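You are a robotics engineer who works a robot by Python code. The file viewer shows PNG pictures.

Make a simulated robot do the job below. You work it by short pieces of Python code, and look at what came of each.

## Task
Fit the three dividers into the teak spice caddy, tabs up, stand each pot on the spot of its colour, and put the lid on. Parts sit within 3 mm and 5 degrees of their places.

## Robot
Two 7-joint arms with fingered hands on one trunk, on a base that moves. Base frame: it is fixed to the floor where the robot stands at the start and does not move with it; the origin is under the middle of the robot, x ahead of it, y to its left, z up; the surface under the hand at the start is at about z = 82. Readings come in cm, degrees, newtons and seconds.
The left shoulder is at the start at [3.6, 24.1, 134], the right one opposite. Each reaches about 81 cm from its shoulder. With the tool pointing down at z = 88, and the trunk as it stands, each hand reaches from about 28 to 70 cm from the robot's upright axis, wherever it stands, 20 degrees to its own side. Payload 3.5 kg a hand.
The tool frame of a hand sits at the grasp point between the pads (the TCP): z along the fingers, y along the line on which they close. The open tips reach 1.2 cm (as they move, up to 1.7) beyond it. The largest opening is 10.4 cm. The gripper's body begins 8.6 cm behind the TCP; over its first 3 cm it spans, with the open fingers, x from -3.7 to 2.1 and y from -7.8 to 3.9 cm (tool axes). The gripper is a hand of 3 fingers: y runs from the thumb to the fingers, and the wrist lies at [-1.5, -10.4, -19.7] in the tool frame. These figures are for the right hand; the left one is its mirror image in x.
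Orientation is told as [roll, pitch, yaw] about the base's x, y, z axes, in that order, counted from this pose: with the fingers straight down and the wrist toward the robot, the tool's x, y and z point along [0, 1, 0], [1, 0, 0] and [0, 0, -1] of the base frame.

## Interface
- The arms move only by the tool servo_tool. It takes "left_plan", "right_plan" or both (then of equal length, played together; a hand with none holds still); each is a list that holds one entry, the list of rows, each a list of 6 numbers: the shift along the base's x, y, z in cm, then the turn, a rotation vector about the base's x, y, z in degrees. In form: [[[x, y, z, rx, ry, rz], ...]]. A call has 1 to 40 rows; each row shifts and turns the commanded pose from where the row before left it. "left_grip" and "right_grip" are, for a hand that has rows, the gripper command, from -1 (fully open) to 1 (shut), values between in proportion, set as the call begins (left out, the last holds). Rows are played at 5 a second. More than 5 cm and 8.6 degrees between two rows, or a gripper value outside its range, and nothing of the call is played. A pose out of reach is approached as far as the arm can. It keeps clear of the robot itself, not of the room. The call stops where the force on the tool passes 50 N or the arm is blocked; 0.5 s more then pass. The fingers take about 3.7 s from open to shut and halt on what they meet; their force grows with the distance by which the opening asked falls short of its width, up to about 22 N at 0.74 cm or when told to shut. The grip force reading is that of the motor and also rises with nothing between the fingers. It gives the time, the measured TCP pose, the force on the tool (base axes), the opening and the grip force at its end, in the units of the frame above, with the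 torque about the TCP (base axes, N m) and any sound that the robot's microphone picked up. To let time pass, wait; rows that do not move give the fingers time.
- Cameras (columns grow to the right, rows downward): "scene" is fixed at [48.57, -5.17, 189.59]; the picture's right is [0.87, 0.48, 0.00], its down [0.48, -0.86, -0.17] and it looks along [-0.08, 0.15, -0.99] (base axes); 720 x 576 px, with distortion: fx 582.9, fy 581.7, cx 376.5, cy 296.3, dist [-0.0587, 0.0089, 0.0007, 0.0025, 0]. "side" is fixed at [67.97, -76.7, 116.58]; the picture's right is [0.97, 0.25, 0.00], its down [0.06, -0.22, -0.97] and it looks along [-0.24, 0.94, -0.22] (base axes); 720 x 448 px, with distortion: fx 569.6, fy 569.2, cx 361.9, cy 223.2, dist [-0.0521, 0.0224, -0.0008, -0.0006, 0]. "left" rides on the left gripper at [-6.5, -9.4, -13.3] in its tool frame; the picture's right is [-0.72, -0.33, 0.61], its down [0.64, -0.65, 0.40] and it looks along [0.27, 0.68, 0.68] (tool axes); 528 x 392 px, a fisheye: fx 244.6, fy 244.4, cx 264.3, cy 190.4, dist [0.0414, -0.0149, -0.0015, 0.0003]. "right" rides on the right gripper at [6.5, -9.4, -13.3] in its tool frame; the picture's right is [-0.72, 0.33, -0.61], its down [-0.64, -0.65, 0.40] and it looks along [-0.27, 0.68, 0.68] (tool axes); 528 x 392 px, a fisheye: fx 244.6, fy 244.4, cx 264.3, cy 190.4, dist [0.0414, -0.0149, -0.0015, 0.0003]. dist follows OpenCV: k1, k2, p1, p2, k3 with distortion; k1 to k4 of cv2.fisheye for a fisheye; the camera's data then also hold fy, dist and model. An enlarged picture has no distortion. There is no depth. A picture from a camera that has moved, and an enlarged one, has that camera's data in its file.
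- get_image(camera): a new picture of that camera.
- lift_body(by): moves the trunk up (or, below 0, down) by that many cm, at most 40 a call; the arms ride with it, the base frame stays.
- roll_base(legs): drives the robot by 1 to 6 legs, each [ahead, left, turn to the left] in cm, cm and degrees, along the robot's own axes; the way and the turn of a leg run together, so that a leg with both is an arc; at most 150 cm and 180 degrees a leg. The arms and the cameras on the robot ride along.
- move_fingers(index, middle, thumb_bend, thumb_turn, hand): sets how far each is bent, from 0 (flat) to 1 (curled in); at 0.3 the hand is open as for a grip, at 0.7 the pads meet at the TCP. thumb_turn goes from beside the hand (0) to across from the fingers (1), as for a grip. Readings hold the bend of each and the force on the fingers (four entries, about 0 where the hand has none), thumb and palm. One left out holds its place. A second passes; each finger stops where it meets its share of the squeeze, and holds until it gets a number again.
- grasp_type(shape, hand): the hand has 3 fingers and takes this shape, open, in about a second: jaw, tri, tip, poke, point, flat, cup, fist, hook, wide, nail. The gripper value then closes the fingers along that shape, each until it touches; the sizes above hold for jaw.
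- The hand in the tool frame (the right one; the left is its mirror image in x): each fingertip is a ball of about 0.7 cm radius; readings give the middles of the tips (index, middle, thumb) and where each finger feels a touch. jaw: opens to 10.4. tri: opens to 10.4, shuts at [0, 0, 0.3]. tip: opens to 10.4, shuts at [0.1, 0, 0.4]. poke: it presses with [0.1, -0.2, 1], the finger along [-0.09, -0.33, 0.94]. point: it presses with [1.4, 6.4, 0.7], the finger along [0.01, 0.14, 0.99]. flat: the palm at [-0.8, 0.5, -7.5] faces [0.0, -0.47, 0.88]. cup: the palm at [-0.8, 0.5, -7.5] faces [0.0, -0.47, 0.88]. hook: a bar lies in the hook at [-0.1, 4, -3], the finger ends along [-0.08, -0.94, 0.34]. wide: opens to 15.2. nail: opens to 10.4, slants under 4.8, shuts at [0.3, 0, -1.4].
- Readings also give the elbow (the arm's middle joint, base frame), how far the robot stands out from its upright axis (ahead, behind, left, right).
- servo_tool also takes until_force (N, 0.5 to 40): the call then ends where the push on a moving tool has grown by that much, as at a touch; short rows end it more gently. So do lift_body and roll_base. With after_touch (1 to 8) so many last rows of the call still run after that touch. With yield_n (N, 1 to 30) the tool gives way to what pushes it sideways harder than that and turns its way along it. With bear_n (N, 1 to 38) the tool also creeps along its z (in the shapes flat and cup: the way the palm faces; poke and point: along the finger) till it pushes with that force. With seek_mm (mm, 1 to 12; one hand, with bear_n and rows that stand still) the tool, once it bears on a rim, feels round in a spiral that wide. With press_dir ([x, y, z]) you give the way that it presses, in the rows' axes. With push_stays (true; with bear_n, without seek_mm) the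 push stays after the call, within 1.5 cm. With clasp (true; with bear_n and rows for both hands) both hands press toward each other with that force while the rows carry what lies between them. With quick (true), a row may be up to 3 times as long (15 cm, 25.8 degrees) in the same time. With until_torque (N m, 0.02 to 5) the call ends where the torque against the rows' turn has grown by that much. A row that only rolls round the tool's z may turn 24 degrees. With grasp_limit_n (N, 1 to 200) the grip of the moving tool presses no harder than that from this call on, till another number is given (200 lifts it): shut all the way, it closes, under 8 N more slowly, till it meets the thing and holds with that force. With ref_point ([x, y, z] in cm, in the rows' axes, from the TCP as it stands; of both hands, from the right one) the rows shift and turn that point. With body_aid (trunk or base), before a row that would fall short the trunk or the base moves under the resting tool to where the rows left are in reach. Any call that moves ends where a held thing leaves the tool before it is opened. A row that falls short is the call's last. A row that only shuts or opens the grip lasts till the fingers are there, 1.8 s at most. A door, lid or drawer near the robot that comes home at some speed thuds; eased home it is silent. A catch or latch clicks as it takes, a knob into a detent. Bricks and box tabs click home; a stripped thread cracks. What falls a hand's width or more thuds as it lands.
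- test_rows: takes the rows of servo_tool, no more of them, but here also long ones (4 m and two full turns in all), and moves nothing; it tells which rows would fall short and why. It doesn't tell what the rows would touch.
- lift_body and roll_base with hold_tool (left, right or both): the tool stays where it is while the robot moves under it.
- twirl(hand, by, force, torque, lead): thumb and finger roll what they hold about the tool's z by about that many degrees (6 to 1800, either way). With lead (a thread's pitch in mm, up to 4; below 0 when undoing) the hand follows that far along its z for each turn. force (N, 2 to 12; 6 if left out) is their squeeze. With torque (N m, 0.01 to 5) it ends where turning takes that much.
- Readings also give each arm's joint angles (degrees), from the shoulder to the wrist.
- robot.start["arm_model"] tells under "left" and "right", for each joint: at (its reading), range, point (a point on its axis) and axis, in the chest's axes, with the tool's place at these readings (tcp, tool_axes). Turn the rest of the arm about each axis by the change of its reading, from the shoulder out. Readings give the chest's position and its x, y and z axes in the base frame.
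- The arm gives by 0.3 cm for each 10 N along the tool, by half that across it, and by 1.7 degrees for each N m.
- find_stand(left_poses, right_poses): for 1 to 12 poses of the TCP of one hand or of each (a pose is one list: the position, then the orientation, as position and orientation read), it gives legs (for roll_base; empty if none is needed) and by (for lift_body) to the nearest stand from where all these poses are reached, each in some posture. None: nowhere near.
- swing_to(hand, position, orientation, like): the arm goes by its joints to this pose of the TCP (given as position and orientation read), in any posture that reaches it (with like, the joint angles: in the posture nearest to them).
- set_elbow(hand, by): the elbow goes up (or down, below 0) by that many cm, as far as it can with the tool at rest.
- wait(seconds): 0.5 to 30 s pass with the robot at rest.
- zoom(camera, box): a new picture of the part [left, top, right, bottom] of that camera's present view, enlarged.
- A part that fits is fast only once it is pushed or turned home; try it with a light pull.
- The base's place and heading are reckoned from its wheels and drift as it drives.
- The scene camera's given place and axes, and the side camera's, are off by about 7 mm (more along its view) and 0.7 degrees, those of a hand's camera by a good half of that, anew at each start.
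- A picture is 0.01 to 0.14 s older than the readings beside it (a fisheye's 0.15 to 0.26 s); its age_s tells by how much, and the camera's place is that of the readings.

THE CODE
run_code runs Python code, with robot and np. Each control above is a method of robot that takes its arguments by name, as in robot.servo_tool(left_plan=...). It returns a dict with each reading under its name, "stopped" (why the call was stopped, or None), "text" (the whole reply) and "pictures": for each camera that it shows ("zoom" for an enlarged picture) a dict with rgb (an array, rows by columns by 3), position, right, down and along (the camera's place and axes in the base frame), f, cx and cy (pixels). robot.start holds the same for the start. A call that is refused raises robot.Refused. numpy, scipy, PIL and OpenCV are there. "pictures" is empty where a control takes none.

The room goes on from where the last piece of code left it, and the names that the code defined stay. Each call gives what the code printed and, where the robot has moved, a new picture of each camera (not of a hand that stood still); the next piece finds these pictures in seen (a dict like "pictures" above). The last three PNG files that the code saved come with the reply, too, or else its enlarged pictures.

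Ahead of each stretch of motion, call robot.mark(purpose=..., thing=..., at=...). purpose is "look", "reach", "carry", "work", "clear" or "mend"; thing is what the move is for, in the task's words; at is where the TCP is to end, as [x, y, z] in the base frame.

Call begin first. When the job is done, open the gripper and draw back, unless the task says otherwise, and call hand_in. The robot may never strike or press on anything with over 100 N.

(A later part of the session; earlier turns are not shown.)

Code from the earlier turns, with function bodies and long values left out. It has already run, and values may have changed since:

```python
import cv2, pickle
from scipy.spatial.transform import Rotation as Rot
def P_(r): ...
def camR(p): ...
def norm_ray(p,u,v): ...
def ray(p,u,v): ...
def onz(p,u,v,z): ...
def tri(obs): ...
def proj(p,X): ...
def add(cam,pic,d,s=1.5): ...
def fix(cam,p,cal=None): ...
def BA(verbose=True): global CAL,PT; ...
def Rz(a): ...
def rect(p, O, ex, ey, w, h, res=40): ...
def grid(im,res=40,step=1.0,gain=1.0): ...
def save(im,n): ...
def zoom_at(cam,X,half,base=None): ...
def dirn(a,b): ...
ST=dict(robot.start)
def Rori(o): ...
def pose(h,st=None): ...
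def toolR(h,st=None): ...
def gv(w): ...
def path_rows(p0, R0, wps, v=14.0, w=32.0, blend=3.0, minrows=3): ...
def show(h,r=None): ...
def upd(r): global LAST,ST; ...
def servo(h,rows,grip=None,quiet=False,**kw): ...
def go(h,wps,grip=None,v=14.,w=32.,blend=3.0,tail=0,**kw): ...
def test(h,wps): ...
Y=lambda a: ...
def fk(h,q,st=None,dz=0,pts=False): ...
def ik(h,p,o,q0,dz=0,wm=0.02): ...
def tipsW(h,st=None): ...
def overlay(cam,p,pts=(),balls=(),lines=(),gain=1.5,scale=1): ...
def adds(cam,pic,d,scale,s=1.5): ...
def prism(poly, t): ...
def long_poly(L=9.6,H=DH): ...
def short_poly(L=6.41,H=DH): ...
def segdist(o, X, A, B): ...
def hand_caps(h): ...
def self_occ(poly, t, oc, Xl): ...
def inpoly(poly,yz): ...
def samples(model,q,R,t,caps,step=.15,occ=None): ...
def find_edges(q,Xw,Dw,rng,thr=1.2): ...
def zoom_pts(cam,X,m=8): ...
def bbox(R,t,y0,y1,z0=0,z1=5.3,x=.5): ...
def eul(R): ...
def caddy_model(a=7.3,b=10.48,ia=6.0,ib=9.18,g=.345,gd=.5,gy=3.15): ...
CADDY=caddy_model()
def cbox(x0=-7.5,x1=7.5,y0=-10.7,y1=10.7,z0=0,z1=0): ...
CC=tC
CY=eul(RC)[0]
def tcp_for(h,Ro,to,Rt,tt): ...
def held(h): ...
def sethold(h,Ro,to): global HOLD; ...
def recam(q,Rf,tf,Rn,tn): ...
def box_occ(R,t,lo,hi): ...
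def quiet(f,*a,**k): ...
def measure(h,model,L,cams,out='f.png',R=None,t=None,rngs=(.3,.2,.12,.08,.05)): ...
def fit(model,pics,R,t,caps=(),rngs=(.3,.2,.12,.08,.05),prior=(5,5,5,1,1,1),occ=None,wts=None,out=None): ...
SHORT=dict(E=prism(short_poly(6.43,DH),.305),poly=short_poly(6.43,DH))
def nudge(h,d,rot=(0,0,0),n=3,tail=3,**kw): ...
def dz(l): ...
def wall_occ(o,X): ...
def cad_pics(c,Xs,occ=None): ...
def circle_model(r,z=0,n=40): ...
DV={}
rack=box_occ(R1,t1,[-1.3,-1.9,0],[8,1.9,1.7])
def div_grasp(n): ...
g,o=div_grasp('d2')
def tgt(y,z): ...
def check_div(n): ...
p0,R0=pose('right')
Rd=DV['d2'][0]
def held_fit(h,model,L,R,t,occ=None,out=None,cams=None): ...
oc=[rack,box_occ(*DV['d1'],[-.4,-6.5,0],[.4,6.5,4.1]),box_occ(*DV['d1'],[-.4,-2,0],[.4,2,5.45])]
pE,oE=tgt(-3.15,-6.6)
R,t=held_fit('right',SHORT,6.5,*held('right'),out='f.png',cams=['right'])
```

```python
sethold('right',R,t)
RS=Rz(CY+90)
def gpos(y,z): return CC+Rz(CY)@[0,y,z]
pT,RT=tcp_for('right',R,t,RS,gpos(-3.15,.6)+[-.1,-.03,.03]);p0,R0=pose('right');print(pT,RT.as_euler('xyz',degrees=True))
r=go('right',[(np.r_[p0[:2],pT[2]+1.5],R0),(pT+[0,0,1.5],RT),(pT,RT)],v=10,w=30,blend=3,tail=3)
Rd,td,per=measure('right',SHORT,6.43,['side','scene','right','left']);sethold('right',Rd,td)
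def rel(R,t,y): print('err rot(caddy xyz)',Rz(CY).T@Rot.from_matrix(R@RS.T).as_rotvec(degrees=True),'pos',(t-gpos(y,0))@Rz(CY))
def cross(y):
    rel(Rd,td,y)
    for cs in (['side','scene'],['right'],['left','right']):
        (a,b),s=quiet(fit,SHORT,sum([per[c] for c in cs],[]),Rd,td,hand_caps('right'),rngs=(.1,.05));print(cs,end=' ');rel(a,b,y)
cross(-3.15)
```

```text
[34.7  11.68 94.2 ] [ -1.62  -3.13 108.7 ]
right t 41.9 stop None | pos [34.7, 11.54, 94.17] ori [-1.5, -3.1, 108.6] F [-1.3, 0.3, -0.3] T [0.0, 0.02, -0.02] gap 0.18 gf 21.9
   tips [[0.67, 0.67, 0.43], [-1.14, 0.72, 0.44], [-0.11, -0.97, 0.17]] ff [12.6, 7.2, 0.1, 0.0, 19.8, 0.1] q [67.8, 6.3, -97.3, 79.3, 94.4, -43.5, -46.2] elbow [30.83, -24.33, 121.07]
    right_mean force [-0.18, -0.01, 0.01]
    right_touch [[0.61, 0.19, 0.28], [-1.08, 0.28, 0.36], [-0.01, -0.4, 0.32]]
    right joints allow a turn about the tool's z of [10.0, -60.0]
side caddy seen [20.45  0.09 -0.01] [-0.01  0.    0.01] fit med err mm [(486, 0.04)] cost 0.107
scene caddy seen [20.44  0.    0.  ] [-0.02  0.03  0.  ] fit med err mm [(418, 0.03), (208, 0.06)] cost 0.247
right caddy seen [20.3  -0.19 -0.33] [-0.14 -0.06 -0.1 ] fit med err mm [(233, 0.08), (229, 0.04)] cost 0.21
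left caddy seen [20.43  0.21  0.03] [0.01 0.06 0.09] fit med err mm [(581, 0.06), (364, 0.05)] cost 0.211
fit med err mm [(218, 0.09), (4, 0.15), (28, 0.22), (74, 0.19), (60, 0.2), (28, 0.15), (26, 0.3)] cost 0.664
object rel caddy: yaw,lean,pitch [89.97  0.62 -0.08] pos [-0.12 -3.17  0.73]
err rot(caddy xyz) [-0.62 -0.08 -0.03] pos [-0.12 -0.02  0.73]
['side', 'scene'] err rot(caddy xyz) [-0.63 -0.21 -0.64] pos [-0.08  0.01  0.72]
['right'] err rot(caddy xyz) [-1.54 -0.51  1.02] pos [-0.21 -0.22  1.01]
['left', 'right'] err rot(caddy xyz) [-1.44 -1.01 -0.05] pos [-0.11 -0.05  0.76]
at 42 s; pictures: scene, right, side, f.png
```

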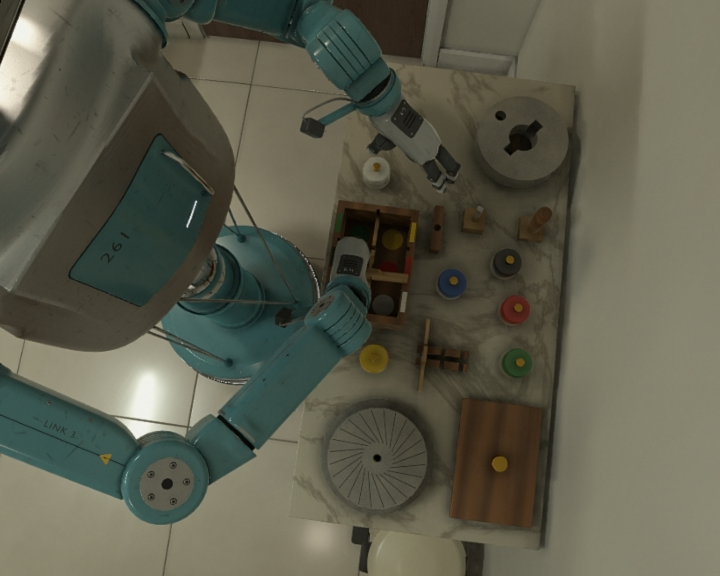

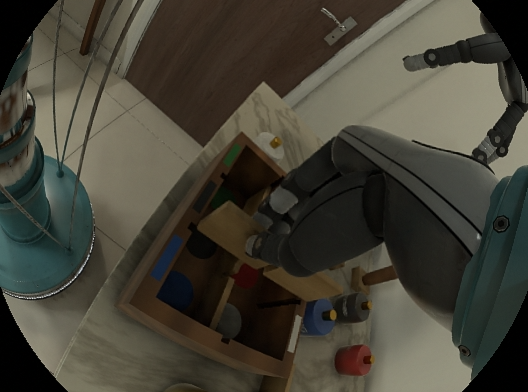

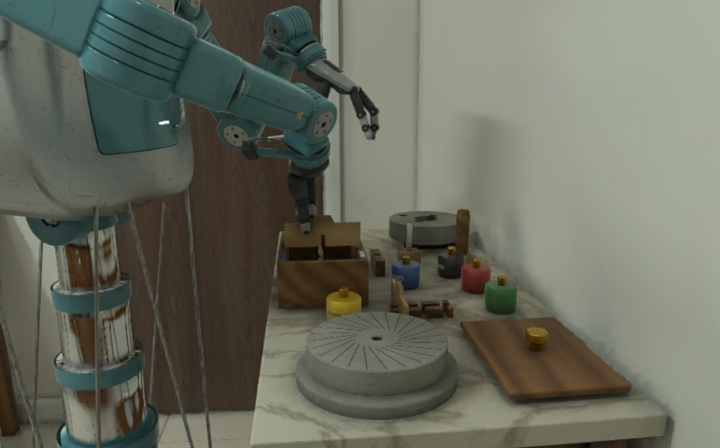

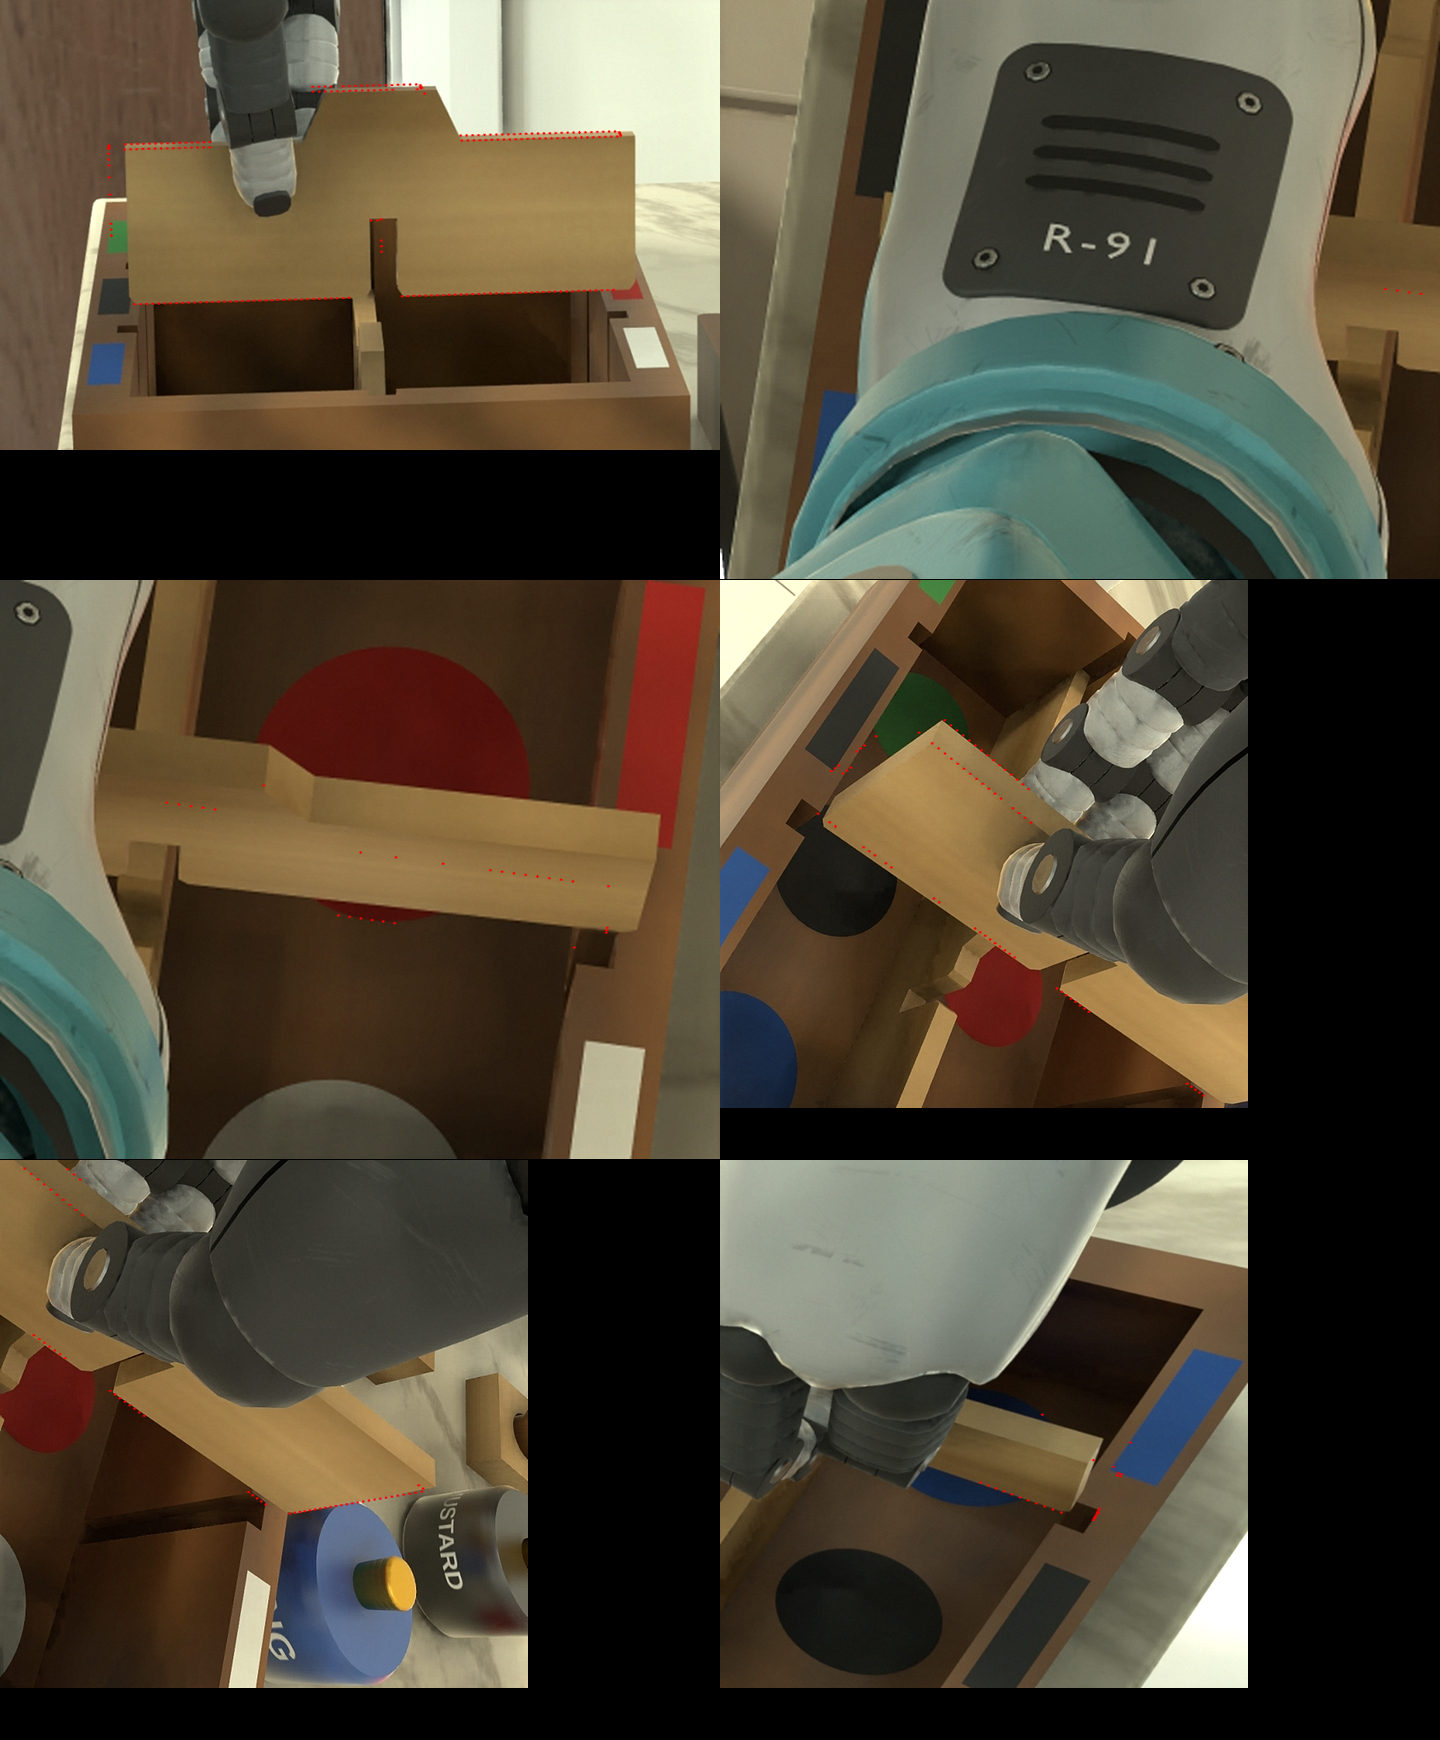

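```python
def measure(h,model,L,cams,out='f.png',rngs=(.2,.12,.08,.05)):
    R,t=held(h);caps=hand_caps(h)+hand_caps('left' if h=='right' else 'right')
    dp=[zoom_pts(h,bbox(R,t,0,L,-1.5)),zoom_pts(h,bbox(R,t,-L,0,-1.5))]
    (R,t),s=quiet(fit,model,dp,R,t,caps,rngs=(.4,.3,.2,.12,.08,.05));print('in hand',s.strip());sethold(h,R,t)
    occ=box_occ(R,t,[-.5,-L-.2,-.2],[.5,L+.2,4.2])
    cp=[zoom_pts(h,cbox(y0=0),5),zoom_pts(h,cbox(y1=0),5)]
    (Rf,tf),s=quiet(fit,CADDY,cp,Rz(CY),CC,caps,prior=(.3,.3,.5,.5,.5,.3),rngs=(.7,.55,.4,.25,.15,.08,.05),occ=occ,out='c.png' if out else None)
    print(h,'caddy seen',eul(Rf),tf-CC,s.strip())
    per={h:[recam(q,Rf,tf,Rz(CY),CC) for q in dp]};D=Rz(CY)@Rf.T;R,t=D@R,CC+D@(t-tf)
    caps=[(CC+D@(a-tf),CC+D@(b-tf),r) for a,b,r in hand_caps(h)]+hand_caps('left' if h=='right' else 'right')
    occ=box_occ(R,t,[-.5,-L-.2,-.2],[.5,L+.2,4.2])
    for c in cams:
        if c==h: continue
        cp=[zoom_pts(c,cbox(),3)] if c=='side' else [zoom_pts(c,cbox(y0=0),3),zoom_pts(c,cbox(y1=0),3)]
        pr={'side':(.01,.1,.01,.1,.005,.1),'scene':(.0005,.0005,.1,.1,.1,.002)}.get(c,(.5,.5,.5,.3,.3,.3))
        (Rf,tf),s=quiet(fit,CADDY,cp,Rz(CY),CC,caps,prior=pr,rngs=(.25,.15,.08,.05),occ=occ)
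        print(c,'caddy seen',eul(Rf),tf-CC,s.strip())
        dp=[zoom_pts(c,bbox(R,t,-L,L,-1.5),12)] if c=='side' else [zoom_pts(c,bbox(R,t,0,L,-1.5)),zoom_pts(c,bbox(R,t,-L,0,-1.5))]
        per[c]=[recam(q,Rf,tf,Rz(CY),CC) for q in dp]
    R,t=fit(model,sum(per.values(),[]),R,t,caps,out=out,rngs=rngs)
    return R,t,per
Rd,td,per=measure('right',SHORT,6.43,['side','scene','right','left']);cross(-3.15)
```

```text
in hand fit med err mm [(148, 0.01), (72, 0.01)] cost 0.095
right caddy seen [20.38  0.05 -0.01] [-0.09 -0.26 -0.02] fit med err mm [(252, 0.02), (414, 0.03)] cost 0.058
side caddy seen [20.45  0.09 -0.01] [-0.01  0.    0.01] fit med err mm [(500, 0.04)] cost 0.091
scene caddy seen [20.44  0.    0.  ] [-0.02  0.03  0.  ] fit med err mm [(432, 0.03), (224, 0.06)] cost 0.24
left caddy seen [20.43  0.27  0.11] [0.01 0.06 0.1 ] fit med err mm [(576, 0.05), (351, 0.04)] cost 0.153
fit med err mm [(145, 0.17), (59, 0.19), (312, 0.14), (16, 0.24), (160, 0.04), (90, 0.11), (10, 0.1)] cost 0.592
err rot(caddy xyz) [-2.21  0.38  1.39] pos [0.29 0.14 0.68]
['side', 'scene'] err rot(caddy xyz) [-2.21  0.35  1.6 ] pos [0.27 0.12 0.68]
['right'] err rot(caddy xyz) [-2.63  0.7   2.  ] pos [0.31 0.18 0.66]
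['left', 'right'] err rot(caddy xyz) [-2.63  0.66  1.98] pos [0.29 0.17 0.67]
at 42 s; pictures: c.png, f.png
```

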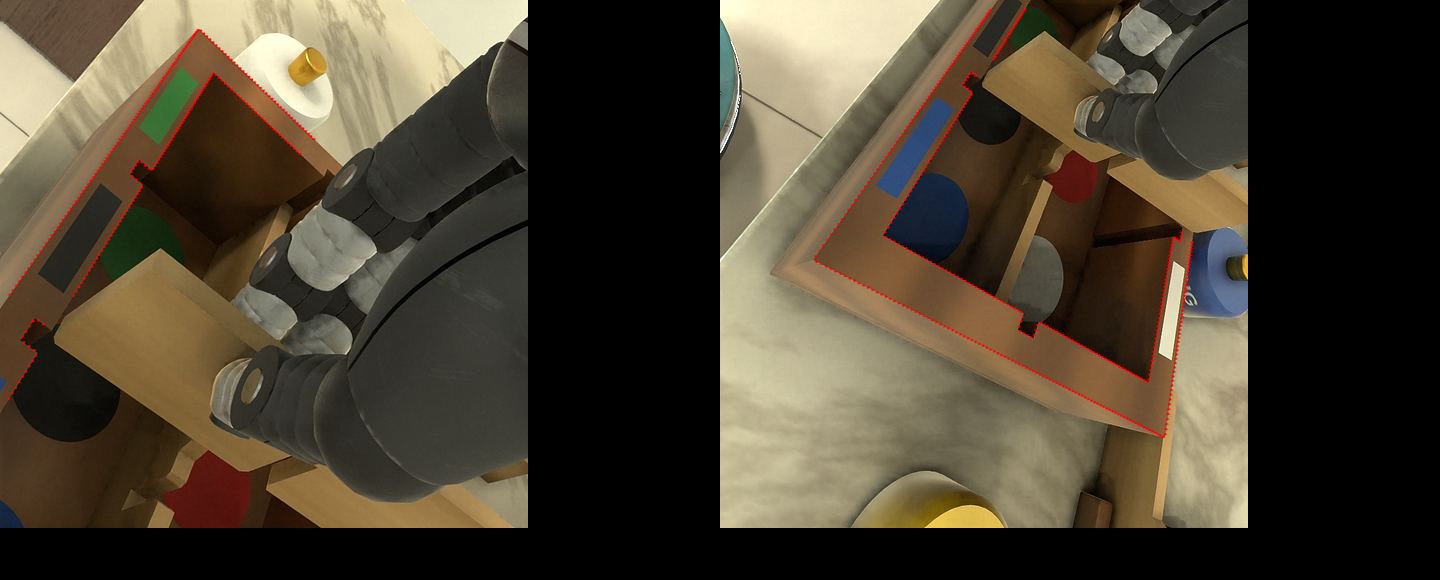

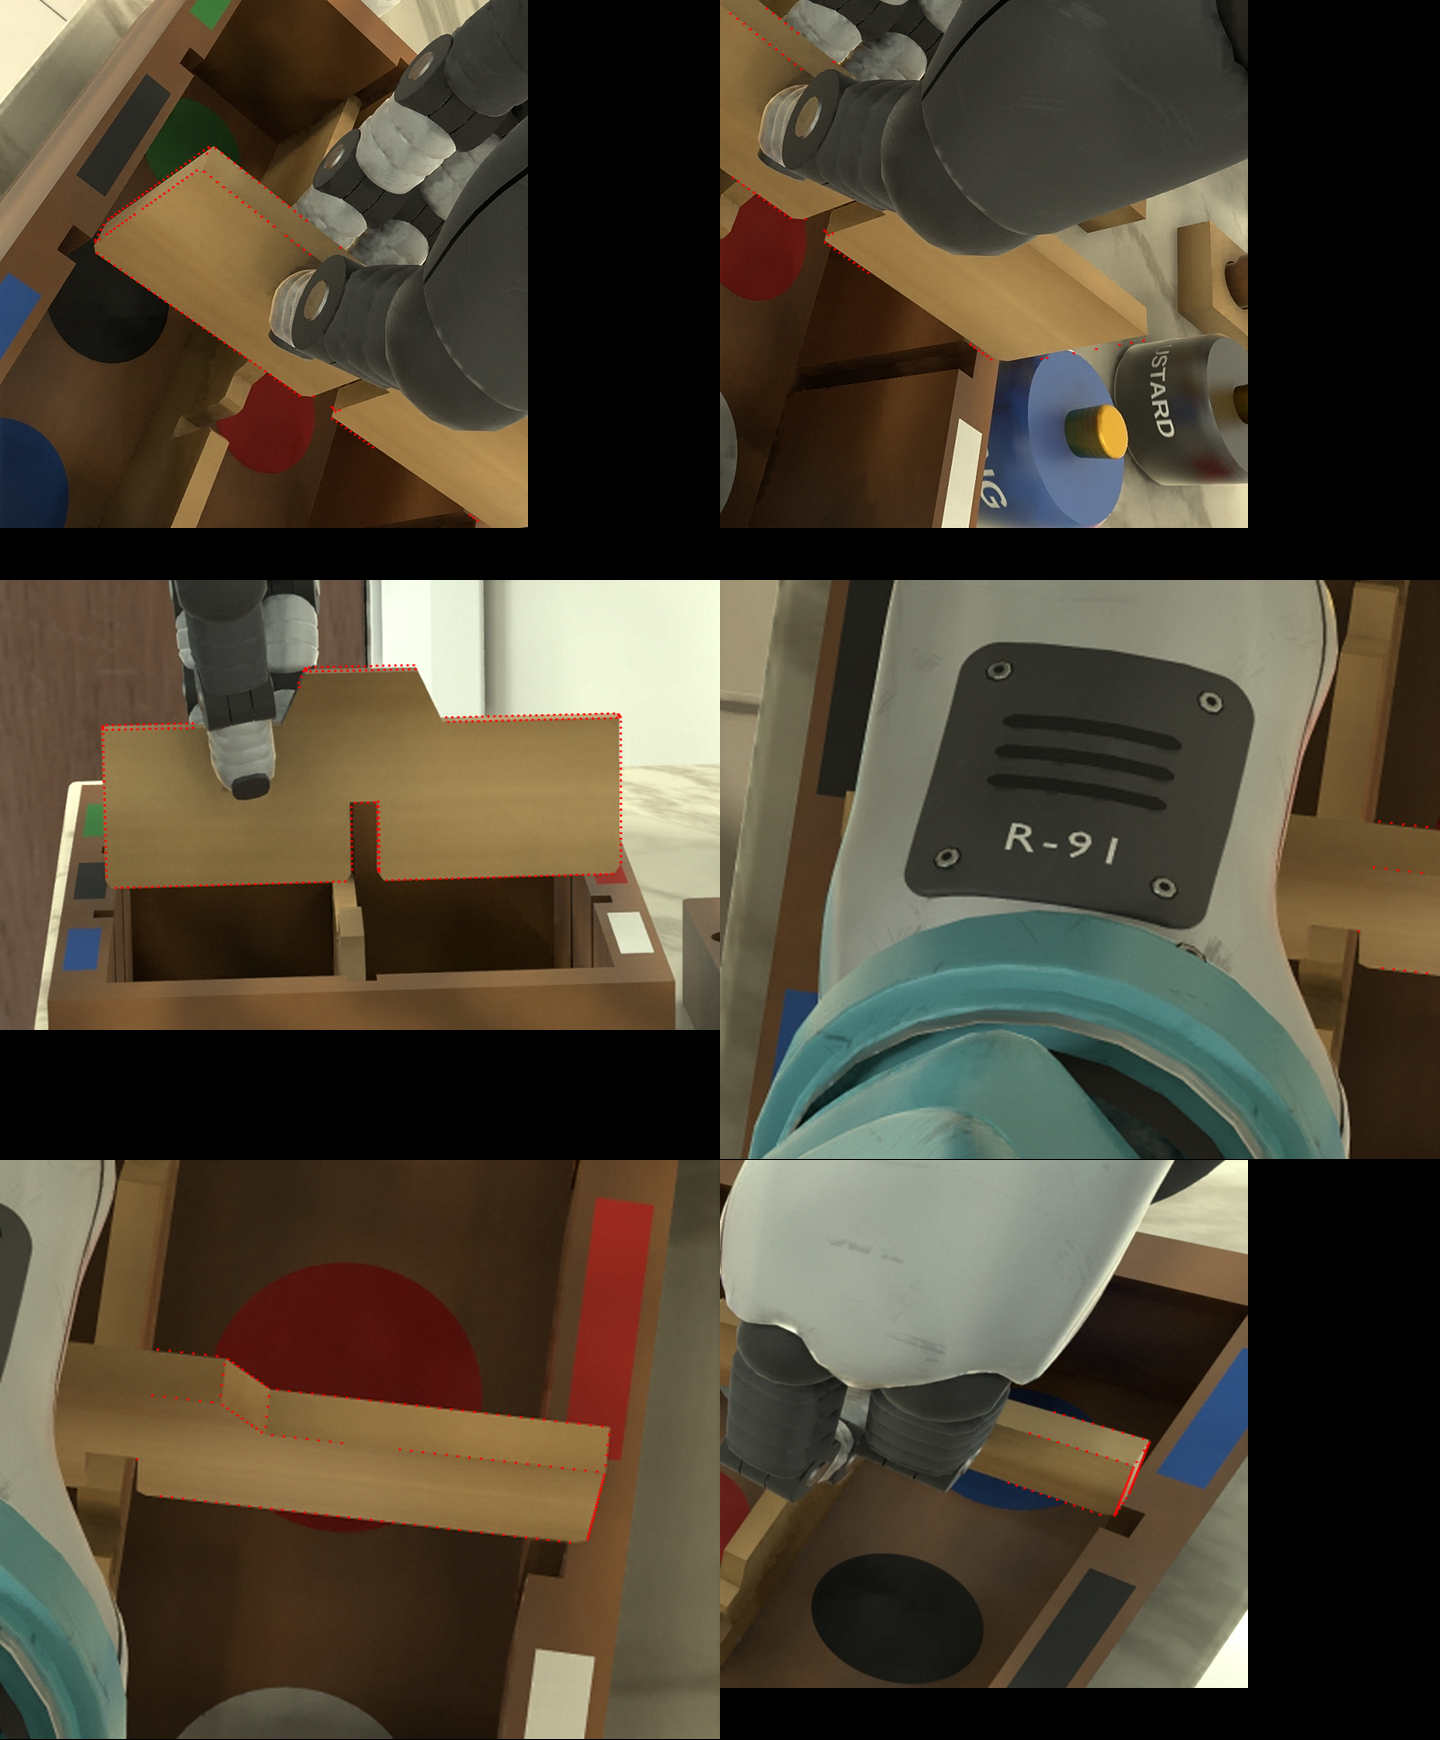

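```python
allp=sum(per.values(),[])
(a0,b0),s=quiet(fit,SHORT,per['right'],Rd,td,hand_caps('right'),rngs=(.1,.05))
for L,H in [(6.40,4.0),(6.43,4.0),(6.45,4.0),(6.47,4.0),(6.45,3.97),(6.45,4.03)]:
    m=dict(E=prism(short_poly(L,H),.305),poly=short_poly(L,H))
    (a,b),s=quiet(fit,m,allp,a0,b0,hand_caps('right'),rngs=(.1,.08,.06));print(L,H,s.strip(),end=' ');rel(a,b,-3.15)
```

```text
6.4 4.0 fit med err mm [(122, 0.17), (24, 0.23), (317, 0.09), (31, 0.22), (176, 0.05), (86, 0.08), (11, 0.35)] cost 0.56 err rot(caddy xyz) [-2.28  0.37  1.43] pos [0.28 0.13 0.68]
6.43 4.0 fit med err mm [(122, 0.1), (27, 0.05), (332, 0.13), (19, 0.03), (91, 0.12), (86, 0.08), (66, 0.03)] cost 0.605 err rot(caddy xyz) [-2.74  0.49  1.97] pos [0.29 0.17 0.67]
6.45 4.0 fit med err mm [(112, 0.08), (27, 0.04), (335, 0.09), (19, 0.16), (92, 0.18), (86, 0.42), (66, 0.03)] cost 0.695 err rot(caddy xyz) [-2.74  0.47  1.95] pos [0.28 0.17 0.67]
6.47 4.0 fit med err mm [(90, 0.06), (29, 0.06), (335, 0.09), (19, 0.28), (95, 0.3), (71, 0.14), (66, 0.05)] cost 0.606 err rot(caddy xyz) [-2.71  0.47  1.94] pos [0.26 0.17 0.67]
6.45 3.97 fit med err mm [(111, 0.25), (26, 0.27), (311, 0.2), (29, 0.2), (175, 0.05), (86, 0.41), (11, 0.12)] cost 0.768 err rot(caddy xyz) [-2.38  0.36  1.43] pos [0.28 0.13 0.7 ]
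6.45 4.03 fit med err mm [(123, 0.12), (29, 0.04), (315, 0.12), (19, 0.13), (87, 0.14), (86, 0.44), (66, 0.05)] cost 0.709 err rot(caddy xyz) [-2.6   0.52  1.97] pos [0.28 0.17 0.65]
at 42 s; pictures: none, as the robot has not moved
```

```python
def align(h,Rd,td,Rt,tt,n=4,tail=4,**kw):
    pT,RT=tcp_for(h,Rd,td,Rt,tt);p,R=pose(h)
    row=np.r_[pT-p,(RT*R.inv()).as_rotvec(degrees=True)]
    w=np.sin(np.pi*(np.arange(n)+.5)/n);w/=w.sum()
    return servo(h,[[float(x) for x in row*k] for k in w]+[[0.]*6]*tail,**kw)
r=align('right',Rd,td,RS,gpos(-3.15,.3))
Rd,td,per=measure('right',SHORT,6.43,['side','scene','right','left'],out=None);cross(-3.15)
save(np.hstack([cv2.resize(per['right'][0]['rgb'],(579,579)),per['scene'][1]['rgb']]),'a.png')
```

```text
right t 43.6 stop None | pos [34.63, 11.49, 93.72] ori [-1.9, -5.1, 107.3] F [-0.2, -0.2, -0.4] T [0.02, 0.03, 0.0] gap 0.17 gf 21.8
   tips [[0.67, 0.67, 0.43], [-1.19, 0.7, 0.25], [-0.11, -0.97, 0.17]] ff [12.6, 7.2, 0.0, 0.0, 20.0, 0.0] q [66.2, 8.1, -96.9, 80.7, 93.9, -41.1, -46.5] elbow [30.42, -25.56, 120.18]
    right_mean force [-0.24, -0.12, -0.33]
    right_touch [[0.6, 0.22, 0.36], [-1.09, 0.31, 0.3], [0.01, -0.35, 0.34]]
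    right joints allow a turn about the tool's z of [10.0, -70.0]
in hand fit med err mm [(174, 0.01), (90, 0.01)] cost 0.068
right caddy seen [20.32  0.01  0.01] [-0.06 -0.27  0.03] fit med err mm [(247, 0.03), (395, 0.03)] cost 0.051
side caddy seen [20.45  0.1  -0.01] [-0.01  0.    0.01] fit med err mm [(484, 0.04)] cost 0.095
scene caddy seen [20.44  0.    0.  ] [-0.02  0.03  0.  ] fit med err mm [(426, 0.03), (221, 0.06)] cost 0.244
left caddy seen [20.43  0.14 -0.04] [0.01 0.06 0.09] fit med err mm [(570, 0.05), (371, 0.05)] cost 0.177
fit med err mm [(171, 0.07), (90, 0.14), (335, 0.07), (27, 0.26), (169, 0.24), (61, 0.08), (58, 0.14)] cost 0.476
err rot(caddy xyz) [ 0.07 -0.53  0.03] pos [0.03 0.08 0.28]
['side', 'scene'] err rot(caddy xyz) [-0.09 -0.54  0.17] pos [0.03 0.04 0.28]
['right'] err rot(caddy xyz) [-0.33 -0.61  0.17] pos [0.03 0.08 0.28]
['left', 'right'] err rot(caddy xyz) [-0.2  -0.57  0.13] pos [0.03 0.08 0.28]
at 44 s; pictures: scene, right, side, a.png
```

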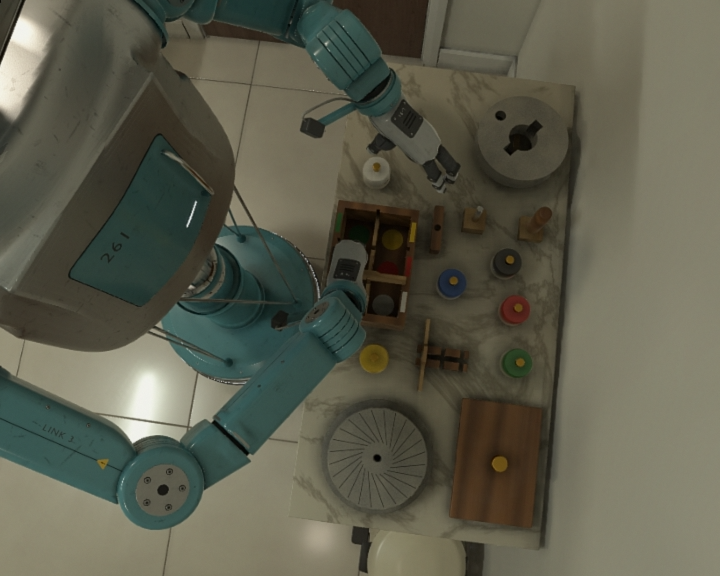

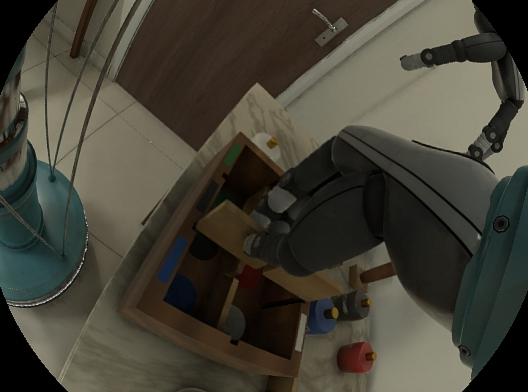

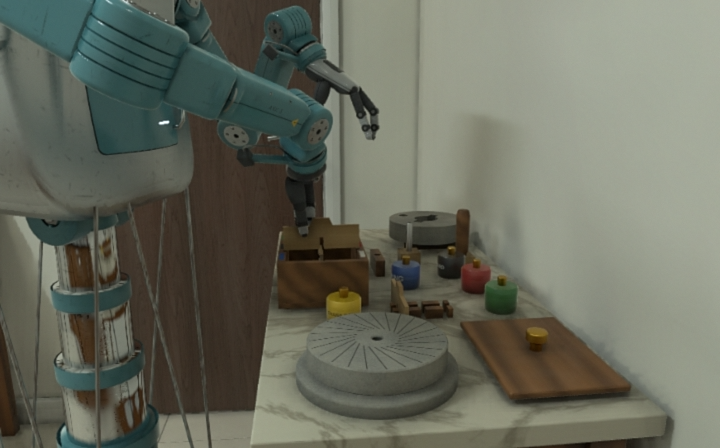

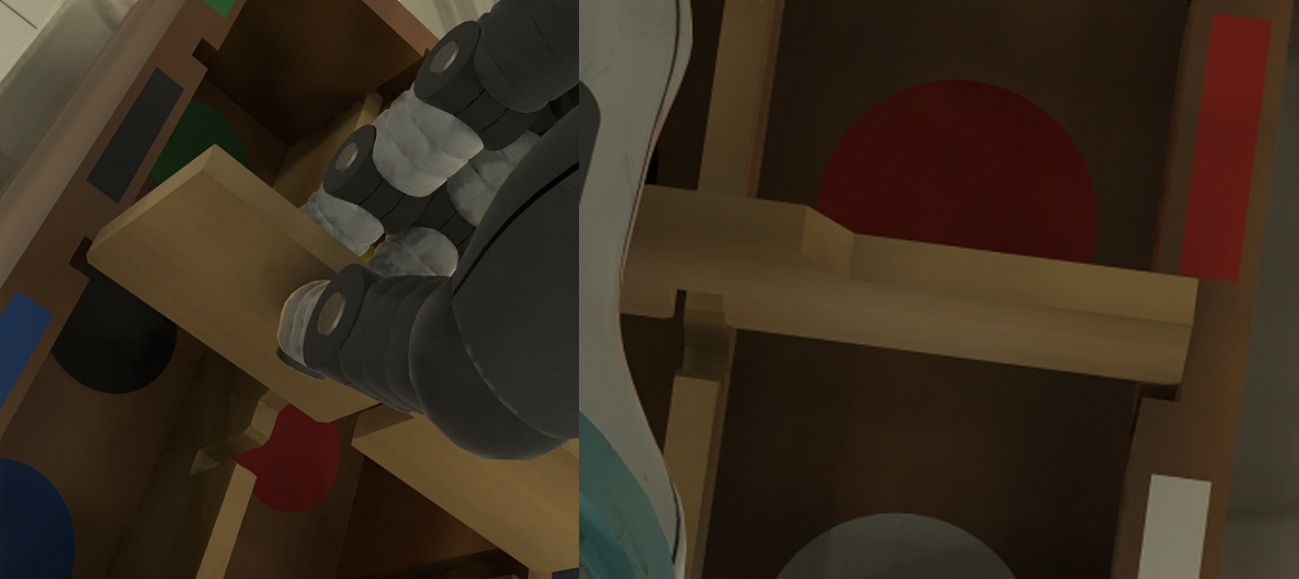

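```python
r=align('right',Rd,td,RS,gpos(-3.14,.08),n=3)
Rd,td,per=measure('right',SHORT,6.43,['side','scene','right','left'],out=None);cross(-3.15)
save(np.hstack([cv2.resize(per['right'][0]['rgb'],(579,579)),per['scene'][1]['rgb']]),'a.png')
```

```text
right t 45.1 stop None | pos [34.65, 11.32, 93.53] ori [-1.3, -5.0, 107.3] F [0.8, -0.5, -0.3] T [-0.01, 0.03, -0.01] gap 0.16 gf 22.2
   tips [[0.51, 0.75, 0.41], [-1.14, 0.47, 0.28], [0.34, -0.76, 0.16]] ff [13.9, 5.4, 0.0, 0.1, 19.4, 0.0] q [65.9, 8.0, -96.7, 80.1, 94.3, -41.5, -47.0] elbow [30.66, -25.57, 120.08]
    right_mean force [-0.42, -0.03, -0.13]
    right_touch [[0.68, 0.41, 0.35], [-1.07, 0.14, 0.14], [0.21, -0.3, 0.27]]
    right joints allow a turn about the tool's z of [10.0, -70.0]
in hand fit med err mm [(66, 0.22), (28, 0.17)] cost 0.762
right caddy seen [20.36  0.04  0.02] [-0.08 -0.4   0.05] fit med err mm [(235, 0.02), (356, 0.02)] cost 0.062
side caddy seen [20.45  0.09 -0.01] [-0.01  0.    0.01] fit med err mm [(469, 0.04)] cost 0.11
scene caddy seen [20.45  0.    0.  ] [-0.02  0.03  0.  ] fit med err mm [(432, 0.03), (219, 0.05)] cost 0.236
left caddy seen [20.42  0.2  -0.02] [0.03 0.06 0.08] fit med err mm [(585, 0.05), (383, 0.04)] cost 0.189
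fit med err mm [(73, 0.23), (29, 0.16), (92, 0.25), (11, 0.19), (25, 0.28), (21, 0.15)] cost 0.878
err rot(caddy xyz) [-10.92  -1.51  -3.51] pos [-0.18 -0.41  0.16]
['side', 'scene'] err rot(caddy xyz) [-10.87  -0.94  -3.31] pos [-0.21 -0.36  0.15]
['right'] err rot(caddy xyz) [-11.76  -2.33  -4.11] pos [-0.09 -0.35  0.06]
['left', 'right'] err rot(caddy xyz) [-10.88  -1.75  -3.63] pos [-0.16 -0.4   0.14]
at 45 s; pictures: scene, side, a.png
```

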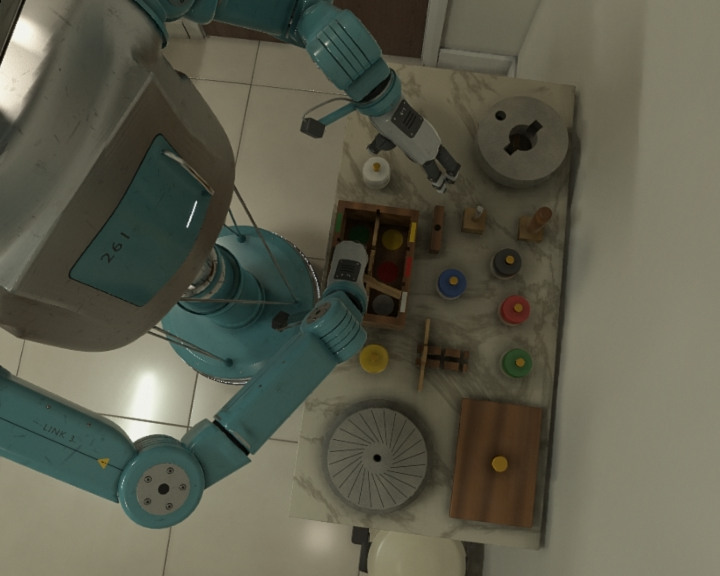

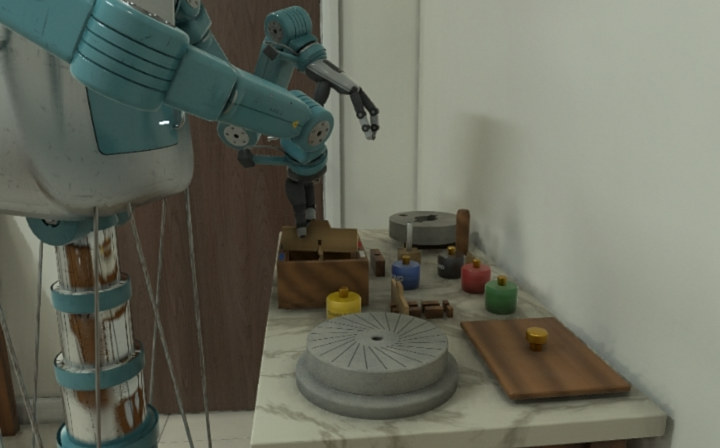

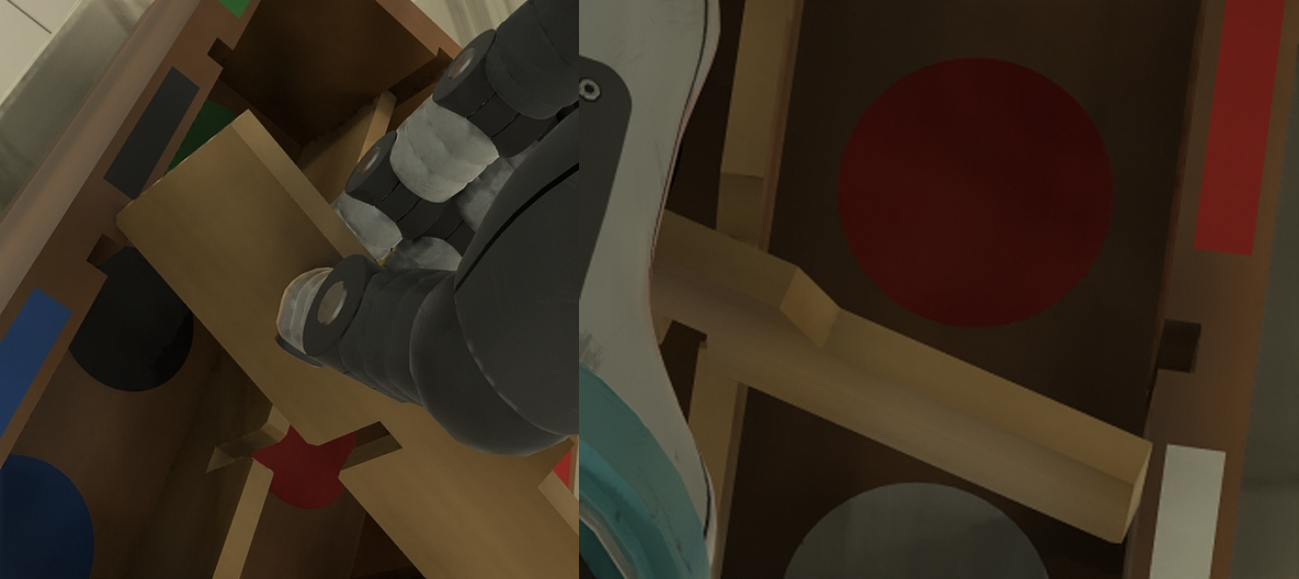

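```python
def refit_hand(h,model,L,R,t,yaws=(0,),leans=(0,),out=None):
    p=pose(h)[0];piv=p-[0,0,.3];caps=hand_caps(h);best=None
    Rm=Rz(np.mean(yaws));dp=[zoom_pts(h,bbox(Rm@R,piv+Rm@(t-piv),-L,L,-1,5.5,1.2))]
    for y in yaws:
        for l in leans:
            D=Rz(y)@R@Rot.from_euler('y',l,degrees=True).as_matrix()@R.T
            (a,b),s=quiet(fit,model,dp,D@R,piv+D@(t-piv),caps,rngs=(.5,.3,.2,.12,.08,.05))
            n=int(s.split('[(')[1].split(',')[0]);c=float(s.split('cost')[1]);sc=n*(1-c)
            if best is None or sc>best[0]: best=(sc,a,b,s)
    a,b=fit(model,dp,best[1],best[2],caps,rngs=(.08,.05),out=out);sethold(h,a,b);return a,b
a,b=refit_hand('right',SHORT,6.43,RS,gpos(-3.15,.1)+[-.08,-.35,0],yaws=(-13,-16,-19),leans=(-4,0,4));rel(a,b,-3.15)
print(ST['right_bend'])
r=upd(robot.wait(seconds=1.0));show('right');print(ST['right_bend'])
a,b=refit_hand('right',SHORT,6.43,a,b,yaws=(-3,0,3),out='f.png');rel(a,b,-3.15)
```

```text
fit med err mm [(249, 0.01)] cost 0.08
err rot(caddy xyz) [ -1.77  -0.47 -16.03] pos [-0.47 -1.14  0.16]
[0.69, 0.71, 0.68, 1.0]
right t 46.1 stop None | pos [34.64, 11.32, 93.54] ori [-1.3, -5.0, 107.3] F [0.3, -0.2, -0.3] T [-0.03, -0.01, 0.0] gap 0.17 gf 22.0
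   tips [[0.51, 0.72, 0.4], [-1.14, 0.47, 0.28], [0.18, -0.79, 0.2]] ff [14.6, 5.5, 0.0, 0.0, 20.0, 0.1] q [65.9, 8.0, -96.7, 80.1, 94.3, -41.5, -47.0] elbow [30.66, -25.57, 120.08]
    right_mean force [0.17, -0.08, -0.09]
    right_touch [[0.57, 0.34, 0.4], [-0.94, 0.12, 0.17], [0.1, -0.34, 0.39]]
[0.69, 0.71, 0.68, 1.0]
fit med err mm [(274, 0.03)] cost 0.216
err rot(caddy xyz) [ -2.04  -0.11 -13.9 ] pos [-0.56 -1.06  0.15]
at 46 s; pictures: scene, side, f.png
```

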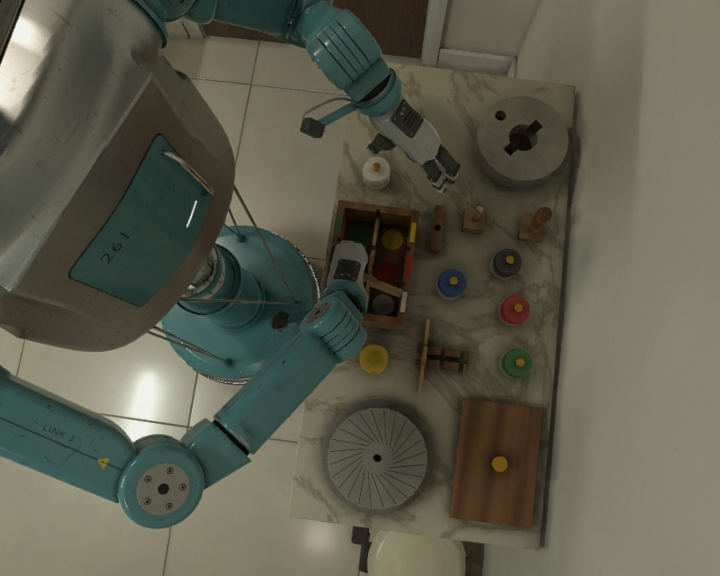

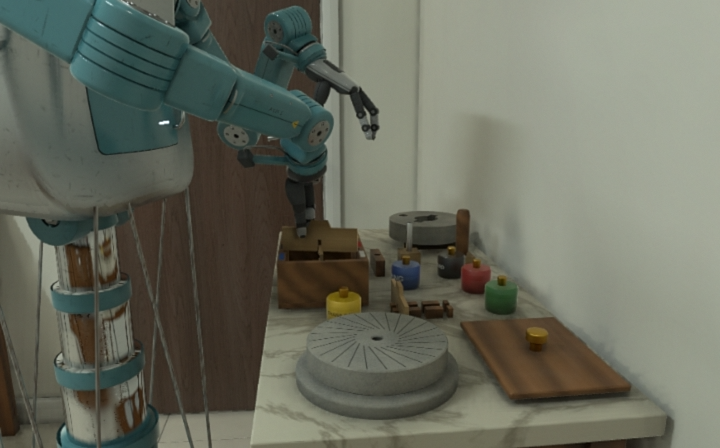

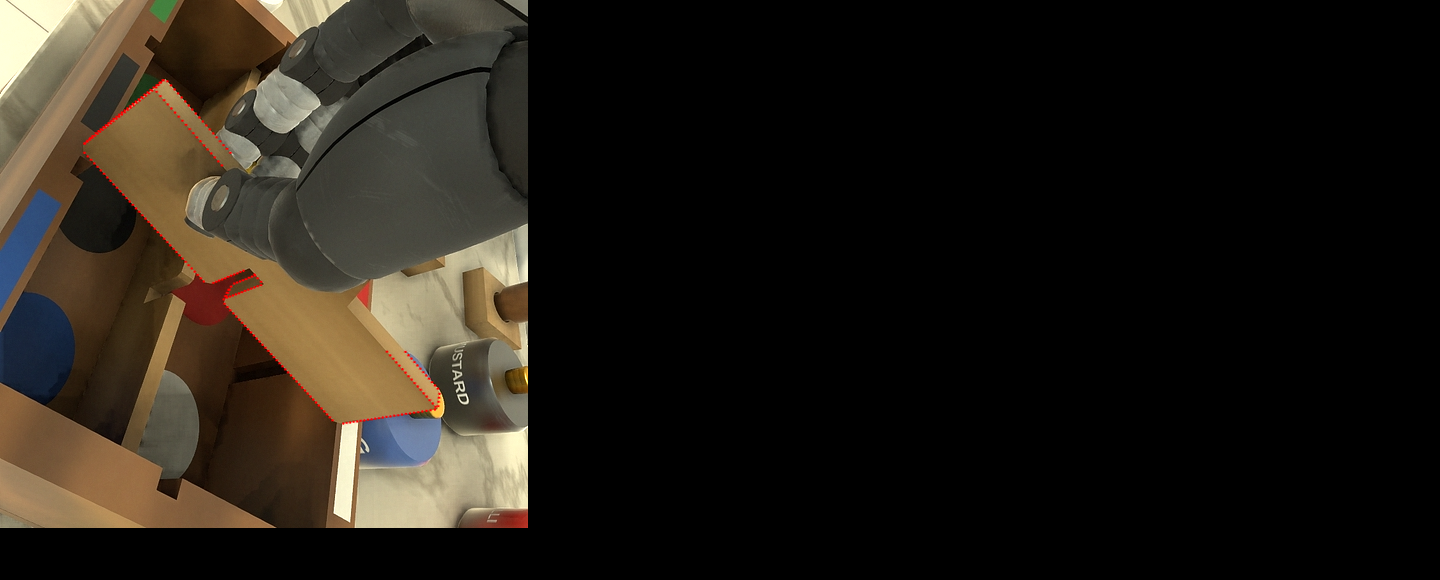

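```python
for i in range(2):
    r=upd(robot.wait(seconds=0.7));print(r['right_fingertips'],r['right_finger forces'])
    a,b=refit_hand('right',SHORT,6.43,a,b,yaws=(-3,0,3));rel(a,b,-3.15)
```

```text
[[0.51, 0.72, 0.4], [-1.1, 0.64, 0.32], [0.18, -0.79, 0.2]] [14.6, 6.0, 0.0, 0.1, 20.5, 0.1]
fit med err mm [(269, 0.02)] cost 0.239
err rot(caddy xyz) [ -2.16  -0.06 -12.59] pos [-0.51 -0.98  0.14]
[[0.51, 0.72, 0.4], [-1.1, 0.64, 0.32], [0.01, -0.81, 0.21]] [14.3, 6.6, 0.1, 0.0, 20.8, 0.0]
fit med err mm [(253, 0.02)] cost 0.129
err rot(caddy xyz) [-2.32  0.23 -9.09] pos [-0.43 -0.81  0.12]
at 48 s; pictures: scene, side, 356_zoom.png, 359_zoom.png
```

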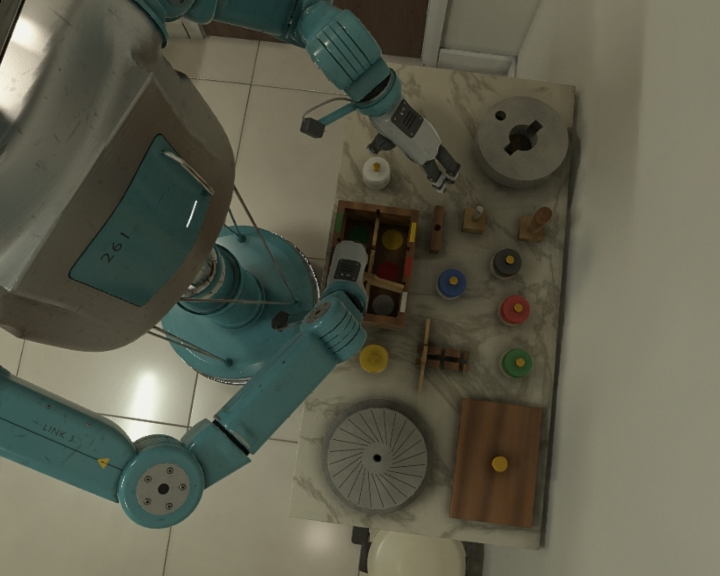

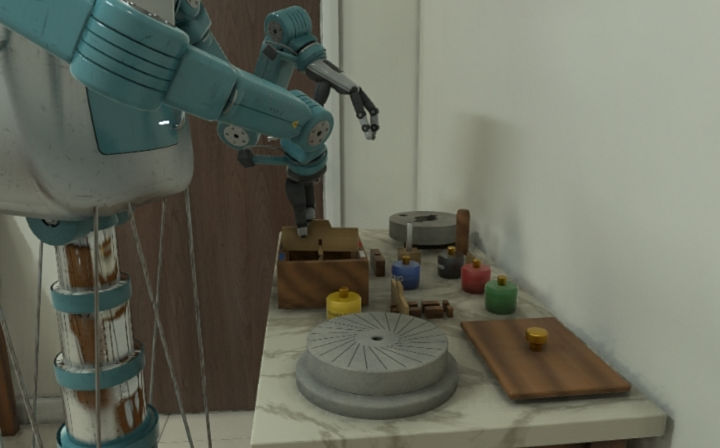

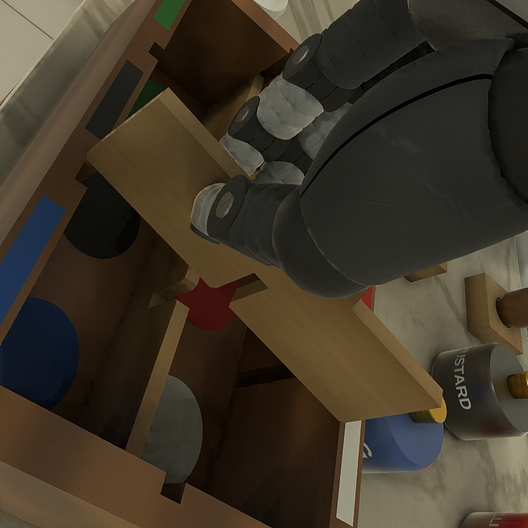

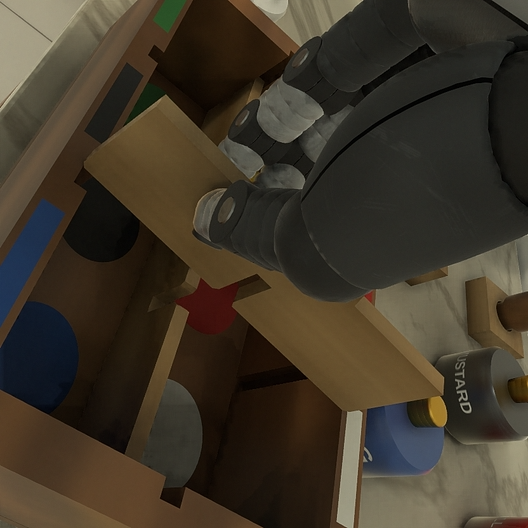

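```python
r=upd(robot.wait(seconds=2.0));print(r['right_fingertips'],r['right_finger forces'])
a,b=refit_hand('right',SHORT,6.43,a,b,yaws=(-6,-3,0,3,6,9));rel(a,b,-3.15)
r=upd(robot.wait(seconds=0.7));print(r['right_fingertips'],r['right_finger forces'])
a,b=refit_hand('right',SHORT,6.43,a,b,yaws=(-3,0,3),out='f.png');rel(a,b,-3.15)
print((tipsW('right')-b)@a)
```

```text
[[0.43, 0.63, 0.42], [-1.12, 0.69, 0.35], [0.03, -0.83, 0.24]] [13.4, 6.8, 0.0, 0.0, 20.1, 0.0]
fit med err mm [(238, 0.01)] cost 0.102
err rot(caddy xyz) [-1.94  0.46 -4.88] pos [-0.37 -0.63  0.1 ]
[[0.43, 0.63, 0.42], [-1.12, 0.69, 0.35], [0.03, -0.83, 0.24]] [13.4, 6.9, 0.1, 0.0, 20.1, 0.1]
fit med err mm [(237, 0.01)] cost 0.09
err rot(caddy xyz) [-1.91  0.49 -4.85] pos [-0.38 -0.63  0.11]
[[ 0.84  3.09  3.15]
 [ 0.93  1.54  3.27]
 [-0.62  2.65  3.16]]
at 50 s; pictures: scene, side, f.png
```

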